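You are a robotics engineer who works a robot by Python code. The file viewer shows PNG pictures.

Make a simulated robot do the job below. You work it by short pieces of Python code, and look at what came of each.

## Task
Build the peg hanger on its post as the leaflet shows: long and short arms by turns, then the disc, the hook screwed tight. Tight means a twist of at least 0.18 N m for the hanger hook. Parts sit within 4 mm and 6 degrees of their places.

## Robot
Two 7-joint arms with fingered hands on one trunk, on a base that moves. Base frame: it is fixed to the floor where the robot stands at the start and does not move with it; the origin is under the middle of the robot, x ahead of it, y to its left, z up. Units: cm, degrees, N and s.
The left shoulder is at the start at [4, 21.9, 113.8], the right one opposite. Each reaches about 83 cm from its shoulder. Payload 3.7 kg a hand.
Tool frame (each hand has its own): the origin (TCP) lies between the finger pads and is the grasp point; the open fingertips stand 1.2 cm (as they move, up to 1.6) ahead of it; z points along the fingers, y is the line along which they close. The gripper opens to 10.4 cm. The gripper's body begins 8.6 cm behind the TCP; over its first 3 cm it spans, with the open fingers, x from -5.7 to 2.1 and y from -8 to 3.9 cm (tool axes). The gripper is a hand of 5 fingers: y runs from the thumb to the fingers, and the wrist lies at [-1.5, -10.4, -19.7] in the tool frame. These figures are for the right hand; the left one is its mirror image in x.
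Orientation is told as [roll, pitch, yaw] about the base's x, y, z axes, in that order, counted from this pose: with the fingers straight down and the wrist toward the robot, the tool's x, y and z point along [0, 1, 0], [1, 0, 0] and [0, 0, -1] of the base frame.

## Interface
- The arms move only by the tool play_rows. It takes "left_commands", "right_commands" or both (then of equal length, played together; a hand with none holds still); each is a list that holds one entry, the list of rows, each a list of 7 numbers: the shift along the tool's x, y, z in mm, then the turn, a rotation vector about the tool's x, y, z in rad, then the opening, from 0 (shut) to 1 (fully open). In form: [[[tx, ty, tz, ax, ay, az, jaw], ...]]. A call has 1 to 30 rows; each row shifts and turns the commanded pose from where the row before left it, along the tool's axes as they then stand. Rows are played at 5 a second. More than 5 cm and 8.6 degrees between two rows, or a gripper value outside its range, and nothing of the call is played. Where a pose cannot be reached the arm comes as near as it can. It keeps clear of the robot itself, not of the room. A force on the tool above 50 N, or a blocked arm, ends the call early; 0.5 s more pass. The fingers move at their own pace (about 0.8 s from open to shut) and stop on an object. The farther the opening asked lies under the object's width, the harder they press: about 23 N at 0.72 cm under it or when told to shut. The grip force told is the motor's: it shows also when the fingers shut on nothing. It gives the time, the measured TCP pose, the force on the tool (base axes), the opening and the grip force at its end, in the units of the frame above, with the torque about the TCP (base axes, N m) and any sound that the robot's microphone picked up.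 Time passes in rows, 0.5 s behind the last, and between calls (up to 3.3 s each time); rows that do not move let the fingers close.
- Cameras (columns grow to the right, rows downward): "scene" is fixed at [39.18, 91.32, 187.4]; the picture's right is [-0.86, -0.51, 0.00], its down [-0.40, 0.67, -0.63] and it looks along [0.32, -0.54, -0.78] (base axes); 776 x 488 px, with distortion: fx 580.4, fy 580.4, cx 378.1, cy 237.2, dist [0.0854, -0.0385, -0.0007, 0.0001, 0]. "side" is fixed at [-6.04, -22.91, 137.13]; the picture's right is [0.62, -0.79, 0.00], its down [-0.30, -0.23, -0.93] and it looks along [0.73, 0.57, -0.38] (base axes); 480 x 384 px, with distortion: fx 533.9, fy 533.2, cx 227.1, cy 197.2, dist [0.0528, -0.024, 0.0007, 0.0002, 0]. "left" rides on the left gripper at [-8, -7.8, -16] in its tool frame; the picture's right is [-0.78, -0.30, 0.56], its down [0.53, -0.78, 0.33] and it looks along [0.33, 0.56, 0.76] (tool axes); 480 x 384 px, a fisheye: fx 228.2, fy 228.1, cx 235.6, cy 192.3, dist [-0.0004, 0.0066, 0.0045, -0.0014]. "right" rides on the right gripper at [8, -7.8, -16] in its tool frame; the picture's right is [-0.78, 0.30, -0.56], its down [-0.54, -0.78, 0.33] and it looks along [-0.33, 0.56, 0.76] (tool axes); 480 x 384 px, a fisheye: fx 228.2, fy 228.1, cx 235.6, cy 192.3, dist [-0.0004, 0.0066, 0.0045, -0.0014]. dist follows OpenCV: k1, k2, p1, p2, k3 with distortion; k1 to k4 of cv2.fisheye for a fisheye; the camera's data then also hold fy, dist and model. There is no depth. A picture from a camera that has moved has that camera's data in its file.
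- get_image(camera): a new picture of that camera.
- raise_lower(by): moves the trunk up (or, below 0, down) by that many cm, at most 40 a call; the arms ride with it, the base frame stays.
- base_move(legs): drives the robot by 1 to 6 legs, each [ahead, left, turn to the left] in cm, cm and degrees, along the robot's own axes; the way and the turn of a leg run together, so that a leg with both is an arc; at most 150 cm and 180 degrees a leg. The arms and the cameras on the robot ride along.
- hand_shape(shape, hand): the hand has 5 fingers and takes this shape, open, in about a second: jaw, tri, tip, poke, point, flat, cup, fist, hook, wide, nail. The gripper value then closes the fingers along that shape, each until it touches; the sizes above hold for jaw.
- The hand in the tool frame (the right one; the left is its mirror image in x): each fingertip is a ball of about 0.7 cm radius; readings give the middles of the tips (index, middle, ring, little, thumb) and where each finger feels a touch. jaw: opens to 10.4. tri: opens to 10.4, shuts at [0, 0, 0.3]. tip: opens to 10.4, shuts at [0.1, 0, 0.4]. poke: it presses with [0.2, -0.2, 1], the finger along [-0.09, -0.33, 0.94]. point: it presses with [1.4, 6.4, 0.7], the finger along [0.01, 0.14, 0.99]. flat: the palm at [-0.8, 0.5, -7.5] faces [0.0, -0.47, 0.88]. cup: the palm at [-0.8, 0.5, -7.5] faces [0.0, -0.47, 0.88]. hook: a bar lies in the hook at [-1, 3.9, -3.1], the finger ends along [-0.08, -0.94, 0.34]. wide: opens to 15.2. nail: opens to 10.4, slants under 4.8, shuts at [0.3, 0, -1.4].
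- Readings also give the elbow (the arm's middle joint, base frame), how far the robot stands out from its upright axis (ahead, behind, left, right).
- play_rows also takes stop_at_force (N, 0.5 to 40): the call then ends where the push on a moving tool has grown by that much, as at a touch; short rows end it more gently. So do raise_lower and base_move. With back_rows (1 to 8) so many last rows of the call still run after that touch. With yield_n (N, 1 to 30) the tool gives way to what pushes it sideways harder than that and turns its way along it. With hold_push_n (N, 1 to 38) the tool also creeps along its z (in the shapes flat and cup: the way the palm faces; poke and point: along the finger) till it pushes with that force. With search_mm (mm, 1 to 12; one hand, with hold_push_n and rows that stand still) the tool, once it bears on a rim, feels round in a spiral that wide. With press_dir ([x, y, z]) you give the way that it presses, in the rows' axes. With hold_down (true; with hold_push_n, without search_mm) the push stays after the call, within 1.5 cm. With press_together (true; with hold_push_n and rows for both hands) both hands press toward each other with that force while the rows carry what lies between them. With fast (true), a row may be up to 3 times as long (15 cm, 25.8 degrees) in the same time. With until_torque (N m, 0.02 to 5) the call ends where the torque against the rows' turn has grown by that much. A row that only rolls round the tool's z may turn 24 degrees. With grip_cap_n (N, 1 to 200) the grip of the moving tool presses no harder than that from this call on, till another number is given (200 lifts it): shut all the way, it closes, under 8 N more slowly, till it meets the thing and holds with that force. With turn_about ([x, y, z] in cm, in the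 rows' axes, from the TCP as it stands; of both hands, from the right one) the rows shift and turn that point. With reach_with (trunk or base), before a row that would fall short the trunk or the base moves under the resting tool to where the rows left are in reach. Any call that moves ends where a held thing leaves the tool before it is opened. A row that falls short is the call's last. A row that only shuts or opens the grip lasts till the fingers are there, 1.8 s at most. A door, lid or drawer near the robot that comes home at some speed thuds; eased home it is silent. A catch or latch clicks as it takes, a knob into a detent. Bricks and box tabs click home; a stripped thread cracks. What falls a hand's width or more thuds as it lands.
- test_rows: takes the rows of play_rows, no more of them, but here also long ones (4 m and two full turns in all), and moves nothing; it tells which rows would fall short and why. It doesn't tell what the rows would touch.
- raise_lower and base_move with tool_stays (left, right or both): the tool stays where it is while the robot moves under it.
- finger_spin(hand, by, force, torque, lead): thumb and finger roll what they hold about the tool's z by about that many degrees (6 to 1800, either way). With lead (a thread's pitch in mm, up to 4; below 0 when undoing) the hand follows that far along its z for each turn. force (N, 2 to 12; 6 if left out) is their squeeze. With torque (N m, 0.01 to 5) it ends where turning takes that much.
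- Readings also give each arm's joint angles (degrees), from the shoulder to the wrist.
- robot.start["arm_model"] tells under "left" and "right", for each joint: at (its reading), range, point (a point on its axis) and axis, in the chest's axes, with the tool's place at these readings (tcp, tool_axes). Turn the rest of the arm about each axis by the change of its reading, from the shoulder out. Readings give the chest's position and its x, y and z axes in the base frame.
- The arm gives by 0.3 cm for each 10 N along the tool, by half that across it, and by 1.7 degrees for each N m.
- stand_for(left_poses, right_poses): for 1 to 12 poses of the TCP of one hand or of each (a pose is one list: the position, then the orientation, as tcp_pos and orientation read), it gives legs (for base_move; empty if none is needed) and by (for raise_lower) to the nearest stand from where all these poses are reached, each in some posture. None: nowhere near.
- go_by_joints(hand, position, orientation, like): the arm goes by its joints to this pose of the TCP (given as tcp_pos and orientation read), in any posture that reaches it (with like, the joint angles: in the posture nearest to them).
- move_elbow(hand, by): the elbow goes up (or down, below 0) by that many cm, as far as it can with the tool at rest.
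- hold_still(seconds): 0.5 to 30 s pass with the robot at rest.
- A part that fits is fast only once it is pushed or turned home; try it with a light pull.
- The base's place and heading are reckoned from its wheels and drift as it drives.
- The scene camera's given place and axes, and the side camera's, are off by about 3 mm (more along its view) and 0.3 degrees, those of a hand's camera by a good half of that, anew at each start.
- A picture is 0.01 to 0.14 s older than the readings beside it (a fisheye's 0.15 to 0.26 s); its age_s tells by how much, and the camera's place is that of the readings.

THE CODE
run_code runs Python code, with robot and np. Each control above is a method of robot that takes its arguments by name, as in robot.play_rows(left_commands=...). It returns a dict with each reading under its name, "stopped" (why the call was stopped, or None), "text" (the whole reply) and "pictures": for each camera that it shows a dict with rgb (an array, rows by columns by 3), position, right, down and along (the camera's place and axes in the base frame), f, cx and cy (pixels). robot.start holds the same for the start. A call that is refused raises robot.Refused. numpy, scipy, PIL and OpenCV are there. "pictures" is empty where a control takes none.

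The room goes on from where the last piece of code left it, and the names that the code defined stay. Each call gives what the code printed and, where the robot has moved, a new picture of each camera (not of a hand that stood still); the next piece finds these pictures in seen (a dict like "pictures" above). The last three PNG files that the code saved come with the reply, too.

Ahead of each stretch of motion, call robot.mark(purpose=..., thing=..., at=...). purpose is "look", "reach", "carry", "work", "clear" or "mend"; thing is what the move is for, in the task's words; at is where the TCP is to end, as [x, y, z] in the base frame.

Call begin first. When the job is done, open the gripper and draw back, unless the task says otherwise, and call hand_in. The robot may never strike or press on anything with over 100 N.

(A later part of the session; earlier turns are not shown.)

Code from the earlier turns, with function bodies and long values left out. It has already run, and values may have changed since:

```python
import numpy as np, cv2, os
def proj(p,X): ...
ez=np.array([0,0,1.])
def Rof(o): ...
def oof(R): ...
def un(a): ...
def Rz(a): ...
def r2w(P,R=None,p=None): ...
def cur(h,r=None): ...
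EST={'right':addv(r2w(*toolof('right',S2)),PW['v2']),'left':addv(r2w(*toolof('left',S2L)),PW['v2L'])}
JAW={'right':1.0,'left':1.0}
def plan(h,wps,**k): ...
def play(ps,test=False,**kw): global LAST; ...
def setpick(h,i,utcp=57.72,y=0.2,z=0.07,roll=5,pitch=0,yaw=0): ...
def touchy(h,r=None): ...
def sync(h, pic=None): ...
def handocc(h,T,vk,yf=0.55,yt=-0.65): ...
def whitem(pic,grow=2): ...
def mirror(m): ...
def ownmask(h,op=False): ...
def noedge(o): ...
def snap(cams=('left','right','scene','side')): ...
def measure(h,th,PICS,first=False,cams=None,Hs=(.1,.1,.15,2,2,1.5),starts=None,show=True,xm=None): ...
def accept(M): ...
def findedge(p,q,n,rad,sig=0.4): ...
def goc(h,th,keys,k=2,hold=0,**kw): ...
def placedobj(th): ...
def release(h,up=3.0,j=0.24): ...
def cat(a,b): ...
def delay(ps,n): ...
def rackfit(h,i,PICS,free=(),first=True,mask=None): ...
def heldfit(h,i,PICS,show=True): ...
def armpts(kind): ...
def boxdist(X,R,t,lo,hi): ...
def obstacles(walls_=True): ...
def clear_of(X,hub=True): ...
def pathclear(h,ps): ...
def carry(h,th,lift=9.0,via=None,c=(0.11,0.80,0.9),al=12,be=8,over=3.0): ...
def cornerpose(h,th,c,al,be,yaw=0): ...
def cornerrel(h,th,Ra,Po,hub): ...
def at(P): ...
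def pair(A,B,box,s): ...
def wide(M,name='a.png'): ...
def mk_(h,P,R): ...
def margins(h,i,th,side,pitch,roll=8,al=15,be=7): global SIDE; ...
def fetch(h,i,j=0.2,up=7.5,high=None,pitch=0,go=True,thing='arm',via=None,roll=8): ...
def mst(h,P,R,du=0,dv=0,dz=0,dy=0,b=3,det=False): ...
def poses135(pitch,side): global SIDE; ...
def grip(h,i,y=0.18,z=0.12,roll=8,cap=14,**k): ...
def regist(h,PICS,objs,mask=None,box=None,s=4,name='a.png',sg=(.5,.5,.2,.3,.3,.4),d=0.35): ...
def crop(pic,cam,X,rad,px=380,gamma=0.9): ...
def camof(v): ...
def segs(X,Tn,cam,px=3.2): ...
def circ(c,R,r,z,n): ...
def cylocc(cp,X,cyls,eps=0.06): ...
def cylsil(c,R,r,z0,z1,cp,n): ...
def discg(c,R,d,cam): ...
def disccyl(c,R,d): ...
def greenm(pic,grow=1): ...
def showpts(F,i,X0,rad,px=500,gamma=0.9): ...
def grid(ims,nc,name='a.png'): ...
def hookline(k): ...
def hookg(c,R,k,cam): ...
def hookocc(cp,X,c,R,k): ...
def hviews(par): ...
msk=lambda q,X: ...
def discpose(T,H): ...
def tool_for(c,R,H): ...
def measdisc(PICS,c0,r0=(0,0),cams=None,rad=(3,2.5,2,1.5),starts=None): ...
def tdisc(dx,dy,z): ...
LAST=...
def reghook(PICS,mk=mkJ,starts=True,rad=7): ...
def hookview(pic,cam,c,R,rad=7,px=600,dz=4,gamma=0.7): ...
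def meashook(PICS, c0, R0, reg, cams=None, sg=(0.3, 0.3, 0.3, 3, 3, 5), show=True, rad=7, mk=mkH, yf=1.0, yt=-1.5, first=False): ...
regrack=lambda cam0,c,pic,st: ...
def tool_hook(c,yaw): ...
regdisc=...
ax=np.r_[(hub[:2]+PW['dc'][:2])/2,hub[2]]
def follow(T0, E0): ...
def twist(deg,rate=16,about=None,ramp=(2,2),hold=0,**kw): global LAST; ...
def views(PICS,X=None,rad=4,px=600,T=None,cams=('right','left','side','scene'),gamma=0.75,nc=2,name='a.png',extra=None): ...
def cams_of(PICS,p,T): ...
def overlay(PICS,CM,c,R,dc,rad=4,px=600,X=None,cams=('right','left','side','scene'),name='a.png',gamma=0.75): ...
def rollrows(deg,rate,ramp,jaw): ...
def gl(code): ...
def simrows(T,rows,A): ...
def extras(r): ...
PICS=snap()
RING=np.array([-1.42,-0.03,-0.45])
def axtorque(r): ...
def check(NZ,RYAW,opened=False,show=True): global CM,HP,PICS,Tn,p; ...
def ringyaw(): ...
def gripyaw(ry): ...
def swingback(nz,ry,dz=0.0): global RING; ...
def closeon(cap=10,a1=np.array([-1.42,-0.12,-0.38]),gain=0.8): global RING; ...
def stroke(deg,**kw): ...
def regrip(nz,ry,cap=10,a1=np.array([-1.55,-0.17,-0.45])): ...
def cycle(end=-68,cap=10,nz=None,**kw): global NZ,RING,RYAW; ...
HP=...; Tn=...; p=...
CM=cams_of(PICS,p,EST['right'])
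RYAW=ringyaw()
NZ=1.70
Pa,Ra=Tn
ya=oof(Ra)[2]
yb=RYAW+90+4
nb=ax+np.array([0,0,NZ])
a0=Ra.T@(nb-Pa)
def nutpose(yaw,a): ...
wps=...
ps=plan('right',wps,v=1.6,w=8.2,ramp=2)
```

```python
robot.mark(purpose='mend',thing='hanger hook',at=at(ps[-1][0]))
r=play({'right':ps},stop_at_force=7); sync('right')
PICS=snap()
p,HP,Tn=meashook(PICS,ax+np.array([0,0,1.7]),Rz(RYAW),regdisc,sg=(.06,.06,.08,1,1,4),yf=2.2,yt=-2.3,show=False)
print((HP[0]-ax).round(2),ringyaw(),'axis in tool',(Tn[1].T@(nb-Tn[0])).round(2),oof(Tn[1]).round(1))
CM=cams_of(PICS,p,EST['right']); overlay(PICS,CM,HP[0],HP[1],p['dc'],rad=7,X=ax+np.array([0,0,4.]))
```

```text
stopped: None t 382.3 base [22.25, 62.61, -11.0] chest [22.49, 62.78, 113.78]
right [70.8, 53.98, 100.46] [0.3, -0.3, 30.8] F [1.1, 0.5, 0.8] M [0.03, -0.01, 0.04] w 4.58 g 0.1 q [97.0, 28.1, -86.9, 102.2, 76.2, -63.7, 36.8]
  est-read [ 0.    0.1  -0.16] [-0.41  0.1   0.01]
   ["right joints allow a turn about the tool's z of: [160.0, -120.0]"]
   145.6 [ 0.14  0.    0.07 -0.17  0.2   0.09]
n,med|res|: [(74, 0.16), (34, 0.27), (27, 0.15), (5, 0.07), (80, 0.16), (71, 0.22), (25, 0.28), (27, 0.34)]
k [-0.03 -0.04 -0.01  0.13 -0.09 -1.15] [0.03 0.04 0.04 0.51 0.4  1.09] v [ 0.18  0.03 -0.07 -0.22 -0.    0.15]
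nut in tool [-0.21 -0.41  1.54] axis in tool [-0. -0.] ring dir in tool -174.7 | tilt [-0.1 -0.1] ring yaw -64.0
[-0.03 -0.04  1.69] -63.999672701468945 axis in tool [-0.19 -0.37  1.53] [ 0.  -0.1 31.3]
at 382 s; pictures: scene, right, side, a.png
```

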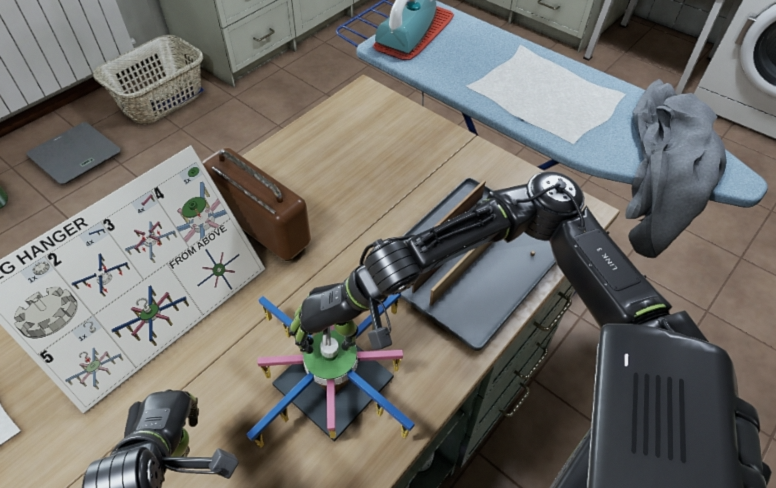

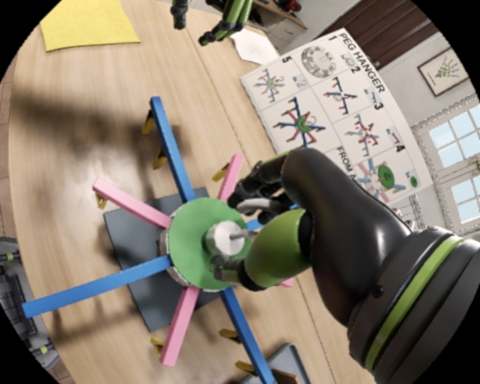

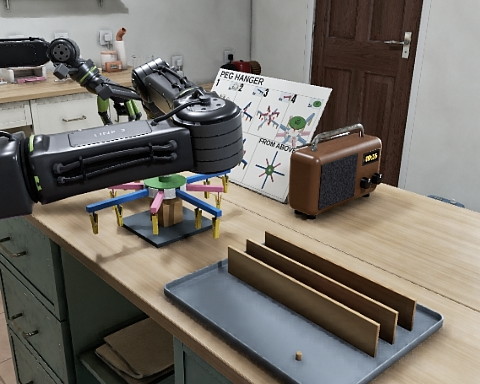

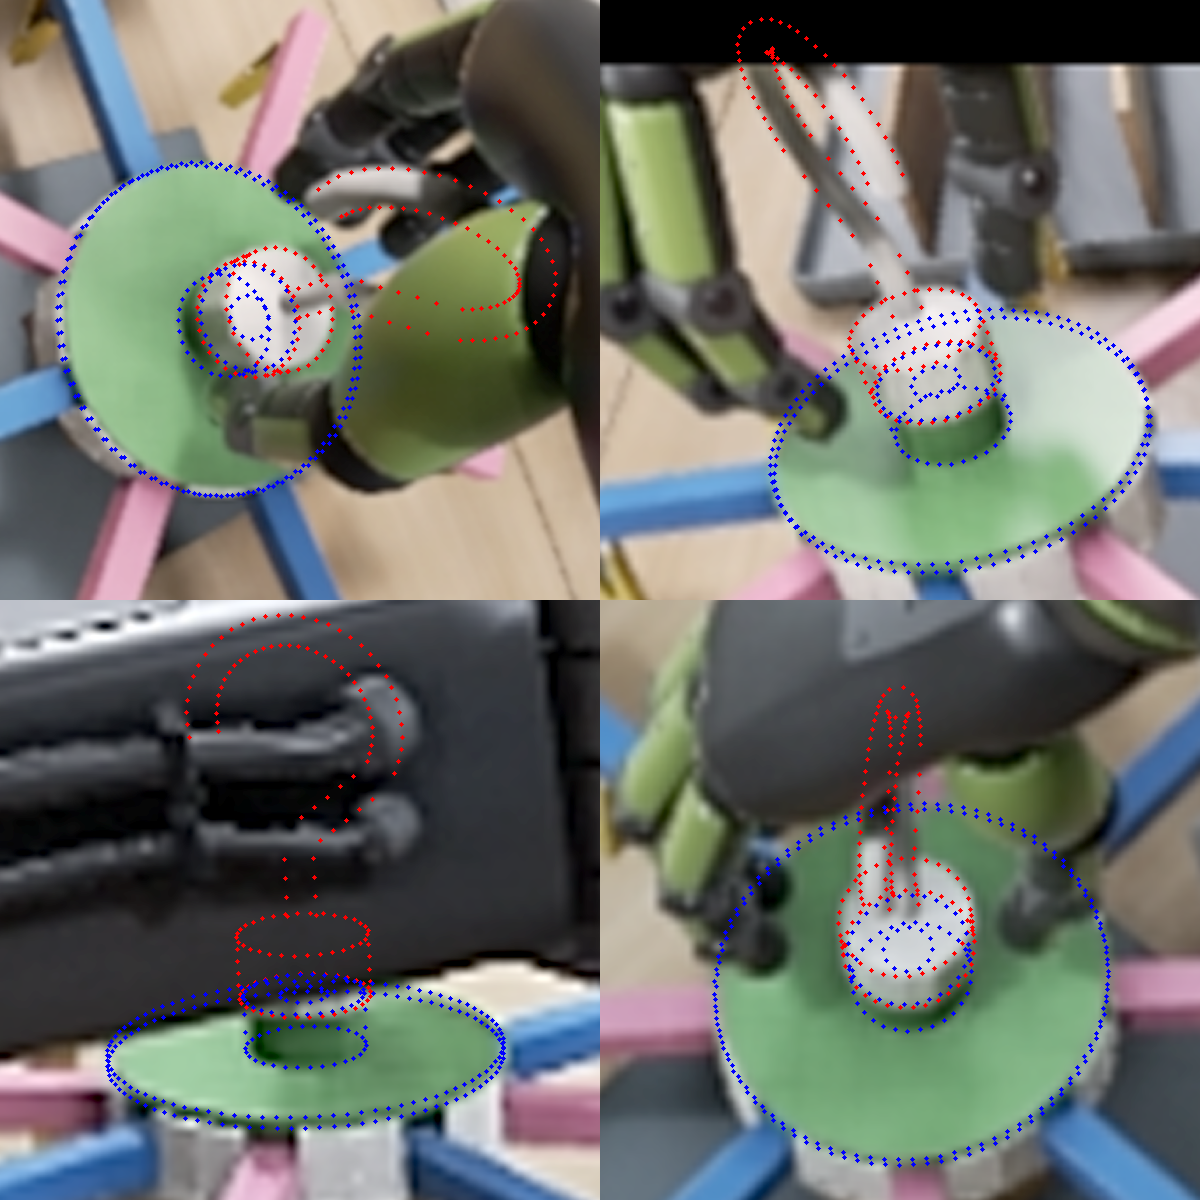

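```python
EST['right']=Tn; Pa,Ra=Tn; nb=ax+np.array([-.015,-.02,1.7]); a0=Ra.T@(nb-Pa); a1=np.array([-0.25,-0.3,1.2])
ps=[Tn+(JAW['right'],)]+[(nb-Ra@(a0+s*(a1-a0)),Ra,o) for s,o in ((.6,.36),(1,.25),(1,0),(1,0),(1,0),(1,0))]
robot.mark(purpose='reach',thing='hanger hook',at=at(ps[-1][0]))
r=play({'right':ps},grip_cap_n=20)
print(r['right_fingertips'],r['right_touch']); print([l for l in r['text'].split('\n') if 'mean' in l])
PICS=snap()
p,HP,Tn=meashook(PICS,ax+np.array([0,0,1.7]),Rz(-64),regdisc,sg=(.06,.06,.08,1,1,4),show=False)
print((HP[0]-ax).round(2),ringyaw(),'axis in tool',(Tn[1].T@(nb-Tn[0])).round(2),oof(Tn[1]).round(1))
CM=cams_of(PICS,p,EST['right']); overlay(PICS,CM,HP[0],HP[1],p['dc'],rad=7,X=ax+np.array([0,0,4.]))
PIC_before=PICS
```

```text
stopped: None t 384.3 base [22.24, 62.61, -11.0] chest [22.45, 62.79, 113.78]
right [70.68, 54.0, 100.17] [0.3, -0.3, 30.8] F [-2.3, 0.5, 0.9] M [0.01, -0.02, 0.0] w 1.81 g 14.1 q [96.7, 28.1, -87.0, 102.3, 75.8, -63.5, 36.9]
  est-read [ 0.2   0.11 -0.27] [-0.35  0.03  0.15]
   ["right joints allow a turn about the tool's z of: [160.0, -120.0]"]
[[0.66, 1.47, 0.42], [-1.22, 1.52, 0.46], [-2.77, 0.97, -0.06], [-4.33, 1.06, -1.17], [0.12, -2.12, 0.3]] [[0.29, 1.11, 0.42], [-1.01, 1.15, 0.52], None, None, [-0.11, -1.58, 0.4]]
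['left_mean force: [0.05, -0.08, 0.04]', 'right_mean force: [-1.03, 0.13, 0.34]']
   161.9 [ 0.07  0.02  0.26 -0.01  0.16  0.11]
n,med|res|: [(49, 0.13), (31, 0.49), (23, 0.2), (5, 0.29), (79, 0.19), (88, 0.19), (25, 0.22), (25, 0.4)]
k [ 0.   -0.02 -0.02  0.02  0.12 -0.39] [0.03 0.04 0.04 0.5  0.45 1.07] v [0.05 0.02 0.22 0.02 0.06 0.1 ]
nut in tool [-0.25 -0.33  1.44] axis in tool [-0.   0.2] ring dir in tool -174.2 | tilt [ 0.1 -0. ] ring yaw -64.4
[ 0.   -0.02  1.68] -64.39213010959745 axis in tool [-0.24 -0.35  1.42] [ 0.1 -0.1 31.4]
at 384 s; pictures: scene, right, side, a.png
```

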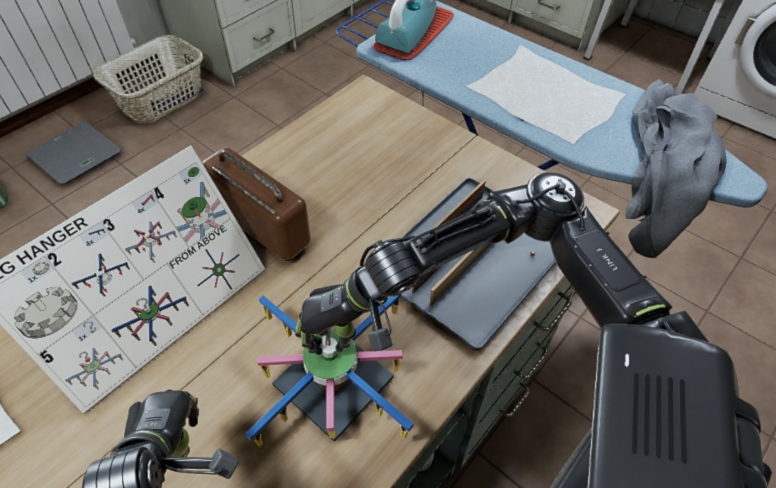

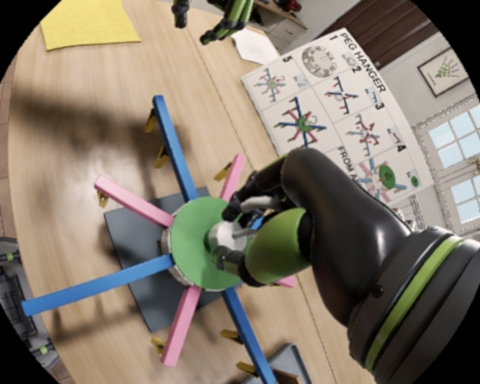

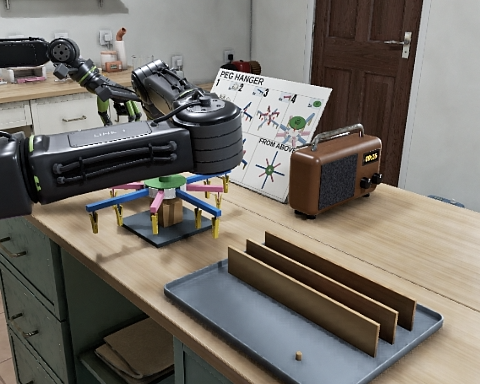

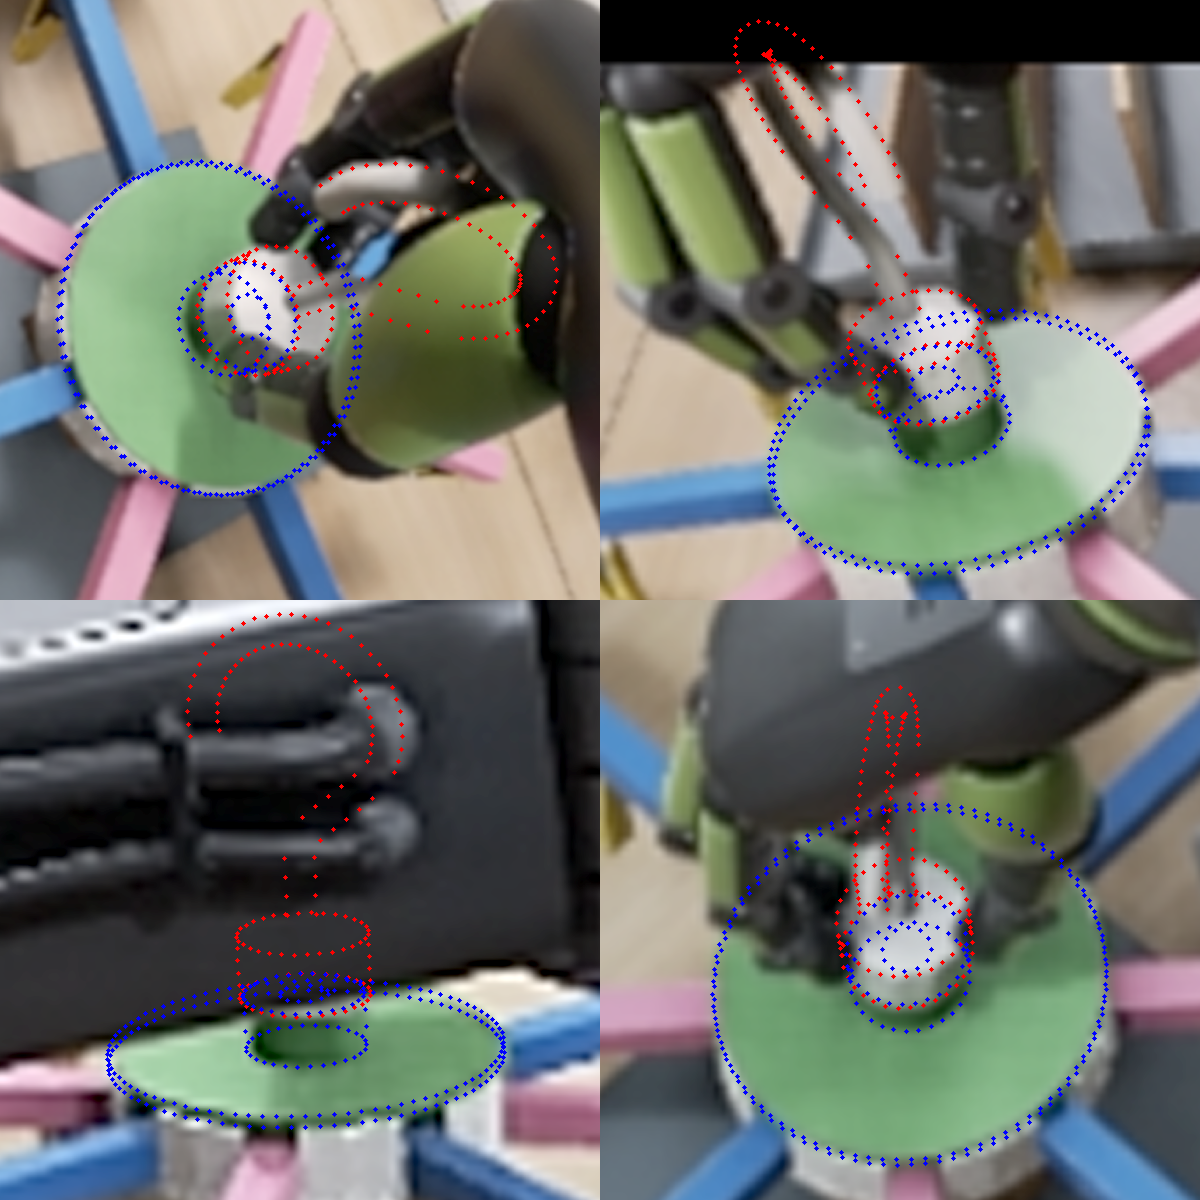

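```python
EST['right']=Tn; NUT=np.array([-0.25,-0.34,0.4]); RING=NUT
robot.mark(purpose='work',thing='hanger hook',at=at(Tn[0]))
r=twist(36,rate=2.5,about=NUT,ramp=(1,1),hold=0,until_torque=0.23)
print(r['right_touch'],'torque',axtorque(r))
PICS=snap()
p,HP,Tn=meashook(PICS,ax+np.array([0,0,1.68]),Rz(-68),regdisc,sg=(.06,.06,.08,1,1,10),show=False)
print((HP[0]-ax).round(2),ringyaw(),'axis in tool',(Tn[1].T@(nb-Tn[0])).round(2),oof(Tn[1]).round(1))
CM=cams_of(PICS,p,EST['right']); overlay(PICS,CM,HP[0],HP[1],p['dc'],rad=7,X=ax+np.array([0,0,4.]))
```

```text
stopped: None t 389.2 base [22.25, 62.62, -11.0] chest [22.36, 62.97, 113.57]
right [71.04, 54.19, 100.61] [0.7, -0.6, -4.6] F [-1.0, 9.1, 8.4] M [0.04, -0.01, 0.11] w 1.34 g 20.2 q [101.9, 20.4, -91.3, 104.0, 64.7, -81.4, 80.0]
  dz 0.44 tips [[0.66, 0.85, 0.13], [-1.24, 1.61, 0.33], [-2.85, 0.7, -0.03], [-4.32, 0.95, -1.18], [0.11, -1.38, 0.21]] ["right joints allow a turn about the tool's z of: [120.0, -160.0]"]
  axis point (read) - ax [-0.08  0.22  3.2 ]
[[0.31, 0.92, 0.97], [-1.12, 1.25, 0.84], None, None, [-0.19, -1.54, 0.91]] torque 0.144
   148.8 [-0.17 -0.01  0.01  0.09  0.07  0.24]
n,med|res|: [(44, 0.24), (24, 0.28), (3, 0.76), (37, 0.13), (87, 0.17), (68, 0.22), (12, 0.37), (33, 0.27)]
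k [ 0.01 -0.03  0.01  0.35  0.38 -2.35] [0.04 0.04 0.03 0.65 0.56 1.45] v [-0.16 -0.   -0.03  0.03  0.04  0.19]
nut in tool [-0.62 -0.31  1.84] axis in tool [0.2 0.7] ring dir in tool 156.5 | tilt [ 0.4 -0.4] ring yaw -70.4
[ 0.01 -0.03  1.69] -70.351228504078 axis in tool [-0.62 -0.34  1.83] [ 0.5 -0.3 -3.8]
at 389 s; pictures: scene, right, side, a.png
```

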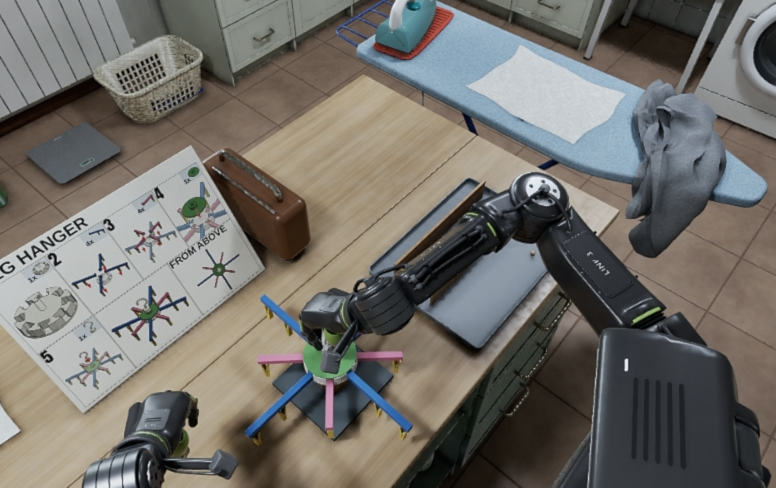

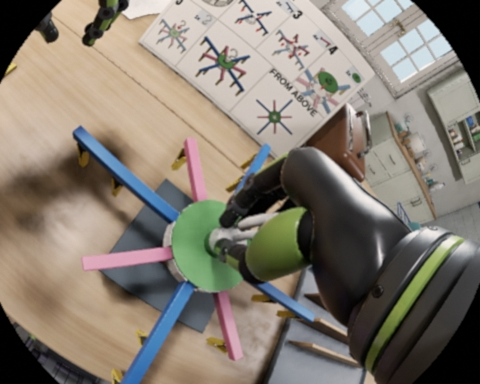

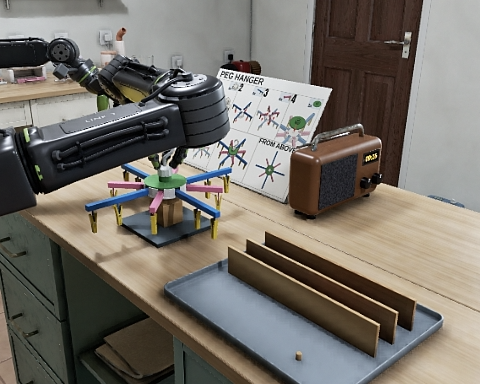

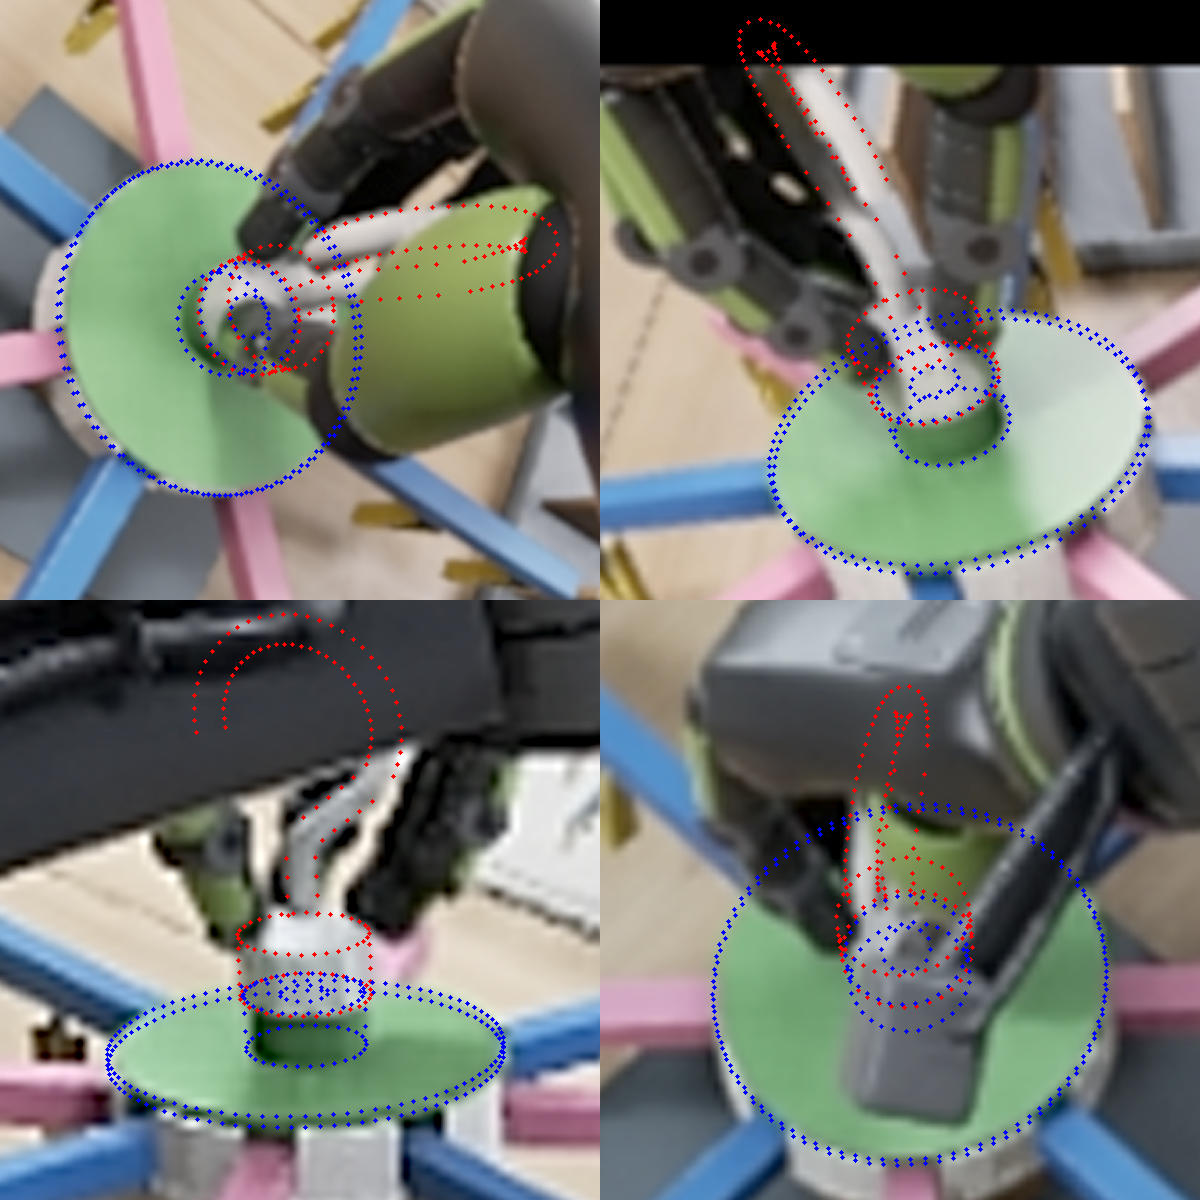

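```python
def tipsview(PICS,CM,T,r,X,rad=4.5,px=600,name='a.png',cams=('right','left','side','scene'),gamma=0.6):
    ims=[]
    for k in cams:
        cam=CM[k]; im,A=crop(PICS[k],cam,X,rad,px,gamma); im=np.ascontiguousarray(im)
        for t in r['right_fingertips']:
            Y=T[0]+T[1]@np.array(t); n_=un(Y-cam['position']); e1=un(np.cross(n_,ez)); e2=np.cross(n_,e1)
            C=np.array([Y+0.7*(np.cos(a)*e1+np.sin(a)*e2) for a in np.linspace(0,2*np.pi,16,endpoint=False)])
            for u in proj(cam,C)@A[:,:2].T+A[:,2]: cv2.circle(im,(int(round(u[0])),int(round(u[1]))),2,(255,0,0),-1)
        for t in r['right_touch']:
            if t is not None:
                u=(proj(cam,T[0]+T[1]@np.array(t))@A[:,:2].T+A[:,2])[0]; cv2.circle(im,(int(round(u[0])),int(round(u[1]))),4,(0,0,255),-1)
        ims.append(im)
    grid(ims,2,name)
tipsview(PICS,CM,Tn,LAST,ax+np.array([0,0,3.5]))
print(Tn[0]-r2w(cur('right')[0]))
```

```text
[ 0.08025317  0.12307818 -0.07209943]
at 389 s; pictures: a.png
```

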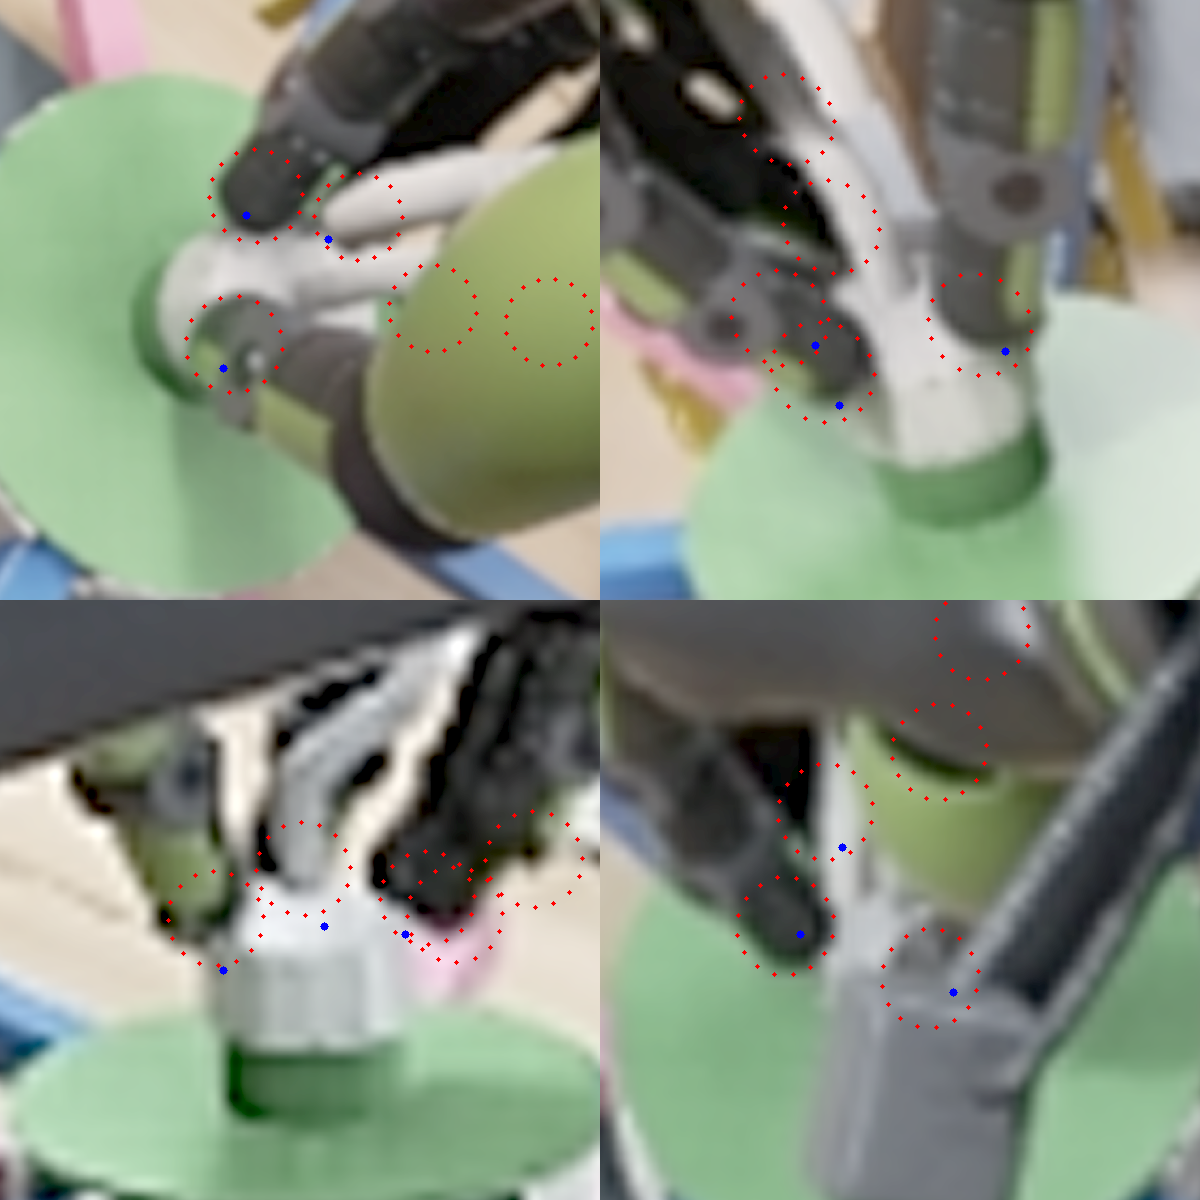

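```python
PIC_t1=PICS; RYAW=ringyaw()
Ra=Tn[1]; ya=oof(Ra)[2]; yb=RYAW+90+2
Pa=nb-Ra@np.array([-0.4,-0.33,1.58])     # where the hand rests once the load is off
EST['right']=(Pa,Ra); a0=Ra.T@(nb-Pa); a1=np.array([-0.25,-0.28,1.1])
ps=[(Pa,Ra,0.)]
for s,o in ((0,.25),(0,.42),(.15,.44),(.45,.44),(.8,.43),(1,.42),(1,.42)):
    Rk=Rz(s*(yb-ya))@Ra; ps.append((nb-Rk@(a0+s*(a1-a0)),Rk,o))
robot.mark(purpose='mend',thing='hanger hook',at=at(ps[-1][0]))
r=play({'right':ps}); sync('right')
PICS=snap()
p,HP,Tn=meashook(PICS,ax+np.array([0,0,1.68]),Rz(RYAW),regdisc,sg=(.06,.06,.08,1,1,4),yf=2.1,yt=-2.2,show=False)
print((HP[0]-ax).round(2),ringyaw(),'axis in tool',(Tn[1].T@(nb-Tn[0])).round(2),oof(Tn[1]).round(1))
CM=cams_of(PICS,p,EST['right']); tipsview(PICS,CM,Tn,LAST,ax+np.array([0,0,3.5]),rad=6)
```

```text
stopped: None t 393.3 base [22.25, 62.61, -11.0] chest [22.62, 62.85, 113.47]
right [70.77, 53.82, 99.72] [0.2, -0.3, 20.4] F [-0.5, 0.9, 0.0] M [0.04, 0.0, 0.0] w 4.33 g 0.1 q [98.0, 26.8, -88.7, 104.4, 69.9, -67.5, 51.4]
  est-read [0.15 0.24 0.08] [0.28 0.09 0.91]
   ["right joints allow a turn about the tool's z of: [150.0, -130.0]"]
   164.4 [ 0.06 -0.06 -0.12 -0.18  0.03  0.15]
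n,med|res|: [(61, 0.16), (42, 0.32), (19, 0.17), (10, 0.23), (84, 0.17), (76, 0.3), (29, 0.22), (27, 0.26)]
k [ 0.02 -0.03  0.    0.39 -0.08  0.49] [0.03 0.03 0.04 0.5  0.45 1.33] v [ 0.03 -0.04 -0.16 -0.22 -0.09  0.07]
nut in tool [-0.21 -0.26  0.96] axis in tool [-0.3  0.1] ring dir in tool -179.1 | tilt [-0.1 -0.4] ring yaw -69.9
[ 0.02 -0.03  1.68] -69.86504726000446 axis in tool [-0.19 -0.29  0.94] [ 0.1 -0.3 21.1]
Traceback (most recent call last):
  File "code211", line 13, in <module>
    CM=cams_of(PICS,p,EST['right']); tipsview(PICS,CM,Tn,LAST,ax+np.array([0,0,3.5]),rad=6)
                                     ~~~~~~~~^^^^^^^^^^^^^^^^^^^^^^^^^^^^^^^^^^^^^^^^^^^^^^
  File "code210", line 9, in tipsview
    for t in r['right_touch']:
             ~^^^^^^^^^^^^^^^
KeyError: 'right_touch'
at 393 s; pictures: scene, right, side
```

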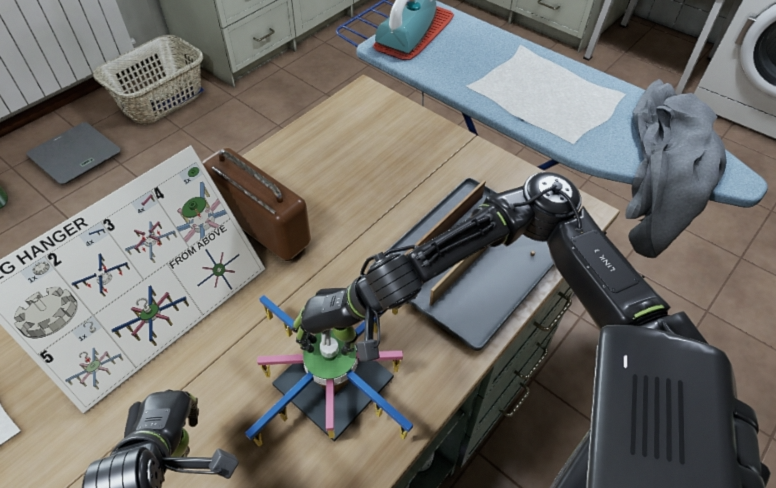

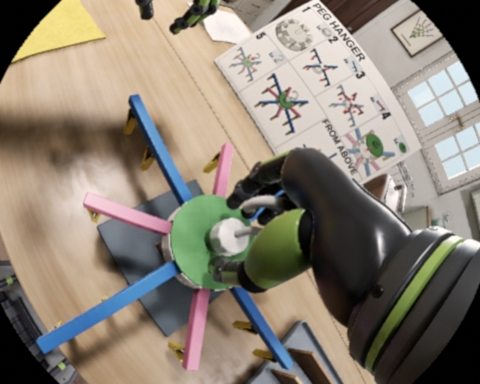

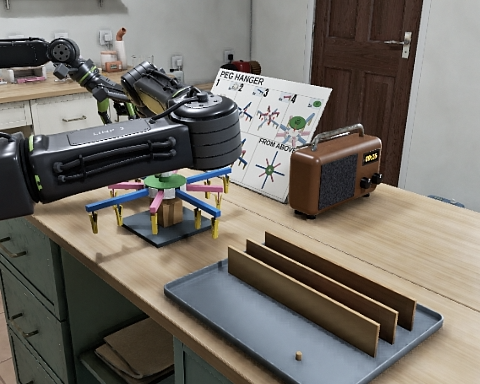

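```python
EST['right']=Tn; Pa,Ra=Tn; a0=Ra.T@(nb-Pa); a1=np.array([-0.25,-0.3,0.55])
T0=r2w(*cur('right')); E0=EST['right']
ps=[Tn+(JAW['right'],)]+[(nb-Ra@(a0+s*(a1-a0)),Ra,o) for s,o in ((.25,.42),(.5,.4),(.75,.38),(1,.38))]
robot.mark(purpose='reach',thing='hanger hook',at=at(ps[-1][0]))
r=play({'right':ps},stop_at_force=2.5); follow(T0,E0); print(r.get('right_touch'),Ra.T@(nb-EST['right'][0]))
E1=EST['right']
r=play({'right':[E1+(.38,)]+[E1+(o,) for o in (.25,0,0,0,0)]},grip_cap_n=200)
print(r['right_fingertips'],r.get('right_touch')); print([l for l in r['text'].split('\n') if 'mean' in l])
PICS=snap()
p,HP,Tn=meashook(PICS,ax+np.array([0,0,1.68]),Rz(-70),regdisc,sg=(.06,.06,.08,1,1,4),show=False)
print((HP[0]-ax).round(2),ringyaw(),'axis in tool',(Tn[1].T@(nb-Tn[0])).round(2),oof(Tn[1]).round(1))
CM=cams_of(PICS,p,EST['right']); tipsview(PICS,CM,Tn,LAST,ax+np.array([0,0,3.5]),rad=5)
PIC_before2=PICS
```

```text
stopped: None t 394.4 base [22.25, 62.61, -11.0] chest [22.62, 62.84, 113.47]
right [70.82, 53.89, 99.51] [0.3, -0.3, 20.3] F [0.1, 0.1, -0.8] M [-0.04, 0.0, -0.01] w 4.02 g 0.0 q [97.7, 26.9, -88.9, 104.5, 69.5, -67.4, 51.6]
  est-read [ 0.12  0.19 -0.26] [-0.23 -0.1   0.44]
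   ["right joints allow a turn about the tool's z of: [150.0, -130.0]"]
None [-0.24143882 -0.35859855  0.73334192]
stopped: None t 396.4 base [22.24, 62.61, -11.0] chest [22.44, 62.81, 113.53]
right [70.67, 53.86, 99.38] [0.4, -0.5, 20.3] F [-1.8, -0.7, 1.6] M [0.01, -0.04, 0.02] w 2.2 g 22.7 q [97.7, 26.9, -88.9, 104.6, 69.5, -67.4, 51.6]
  est-read [0.32 0.23 0.06] [-0.3   0.09  0.34]
   ["right joints allow a turn about the tool's z of: [150.0, -130.0]"]
[[0.61, 1.85, 0.43], [-1.15, 1.91, 0.45], [-2.76, 1.44, -0.02], [-4.36, 1.55, -1.17], [0.04, -1.82, 0.27]] [[0.37, 1.35, 0.4], [-1.01, 1.47, 0.36], None, None, [-0.12, -1.29, 0.2]]
['left_mean force: [-0.09, 0.18, 0.0]', 'right_mean force: [-1.65, -0.53, 0.34]']
   163.3 [-0.17 -0.14 -0.05 -0.08  0.02  0.05]
n,med|res|: [(44, 0.24), (35, 0.42), (19, 0.23), (8, 0.18), (87, 0.19), (90, 0.24), (29, 0.26), (32, 0.39)]
k [ 0.12 -0.03  0.07 -0.23  0.84  3.05] [0.03 0.04 0.04 0.58 0.51 1.74] v [-0.19 -0.12 -0.13 -0.12 -0.13  0.02]
nut in tool [-0.25 -0.02  0.56] axis in tool [-0.1  1.3] ring dir in tool 177.9 | tilt [0.8 0.3] ring yaw -67.0
[ 0.12 -0.03  1.75] -66.95157097664743 axis in tool [-0.19 -0.14  0.61] [-0.  -0.4 21. ]
at 396 s; pictures: scene, right, side, a.png
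```

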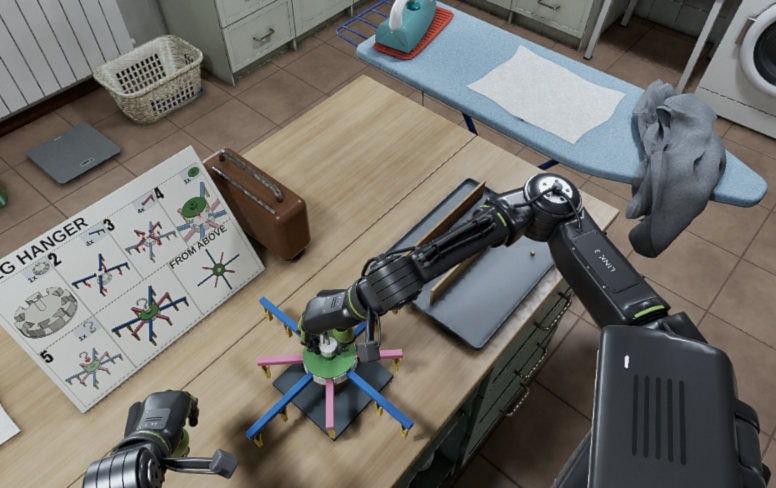

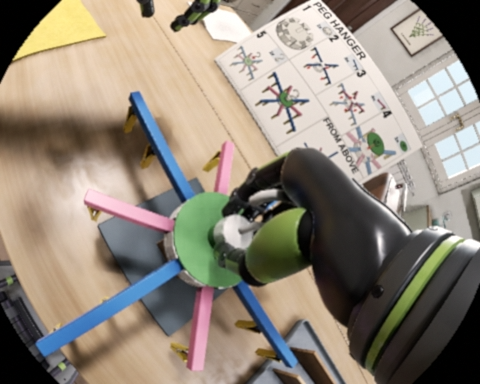

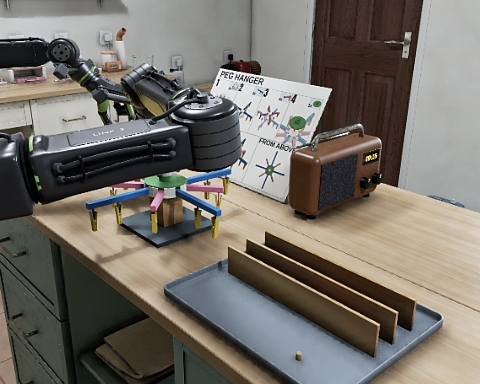

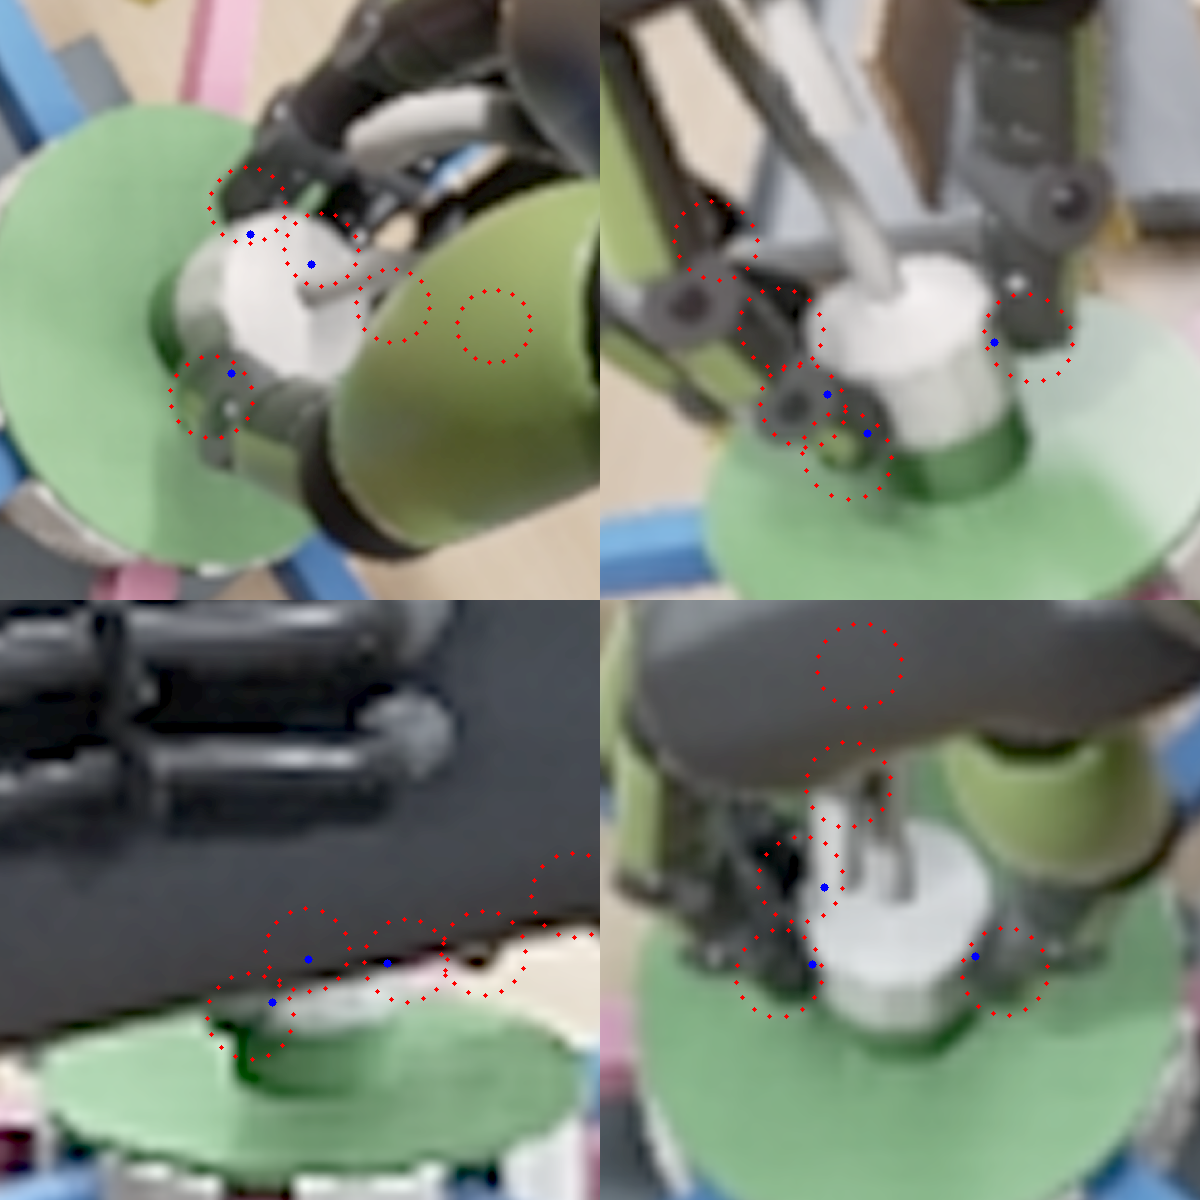

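```python
EST['right']=Tn; NUT=np.array([-0.22,-0.08,0.3]); RING=NUT
robot.mark(purpose='work',thing='hanger hook',at=at(Tn[0]))
r=twist(32,rate=2.5,about=NUT,ramp=(1,1),hold=0,until_torque=0.23)
print(r.get('right_touch'),'torque',axtorque(r))
PICS=snap()
p,HP,Tn=meashook(PICS,ax+np.array([0,0,1.68]),Rz(-75),regdisc,sg=(.08,.08,.08,1,1,10),show=False)
print((HP[0]-ax).round(2),ringyaw(),'axis in tool',(Tn[1].T@(nb-Tn[0])).round(2),oof(Tn[1]).round(1))
CM=cams_of(PICS,p,EST['right']); overlay(PICS,CM,HP[0],HP[1],p['dc'],rad=7,X=ax+np.array([0,0,4.]))
```

```text
stopped: None t 400.9 base [22.25, 62.61, -11.0] chest [22.47, 63.05, 113.31]
right [71.33, 54.01, 99.41] [0.9, -0.9, -11.4] F [9.0, 5.5, 3.1] M [-0.07, -0.48, 0.18] w 0.64 g 23.1 q [101.4, 18.4, -92.2, 103.6, 62.8, -85.1, 87.4]
  dz 0.03 tips [[0.58, 0.78, 0.29], [-1.1, 1.55, 0.53], [-2.79, 0.52, 0.02], [-4.33, 0.56, -1.19], [1.07, 0.43, -0.33]] ["right joints allow a turn about the tool's z of: [120.0, -160.0]"]
  axis point (read) - ax [0.45 0.06 2.1 ]
[None, [-0.96, 1.0, 0.5], [-2.23, 0.23, -0.08], None, [0.67, -1.87, -6.05]] torque 0.169
   163.8 [-0.06  0.17  0.08 -0.24 -0.02  0.03]
n,med|res|: [(1, 0.94), (9, 0.58), (0, 0), (30, 0.24), (88, 0.3), (86, 0.21), (24, 0.74), (29, 0.37)]
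k [ 0.04 -0.07  0.02  0.59  0.1   2.6 ] [0.07 0.06 0.05 0.91 0.9  3.57] v [-0.05  0.18  0.06 -0.27 -0.03  0.02]
nut in tool [-0.72 -0.49  0.68] axis in tool [-0.3  1.1] ring dir in tool 151.7 | tilt [ 0.1 -0.6] ring yaw -72.4
[ 0.04 -0.07  1.7 ] -72.40076861293791 axis in tool [-0.68 -0.55  0.68] [  0.2  -0.9 -10.7]
at 401 s; pictures: scene, right, side, a.png
```

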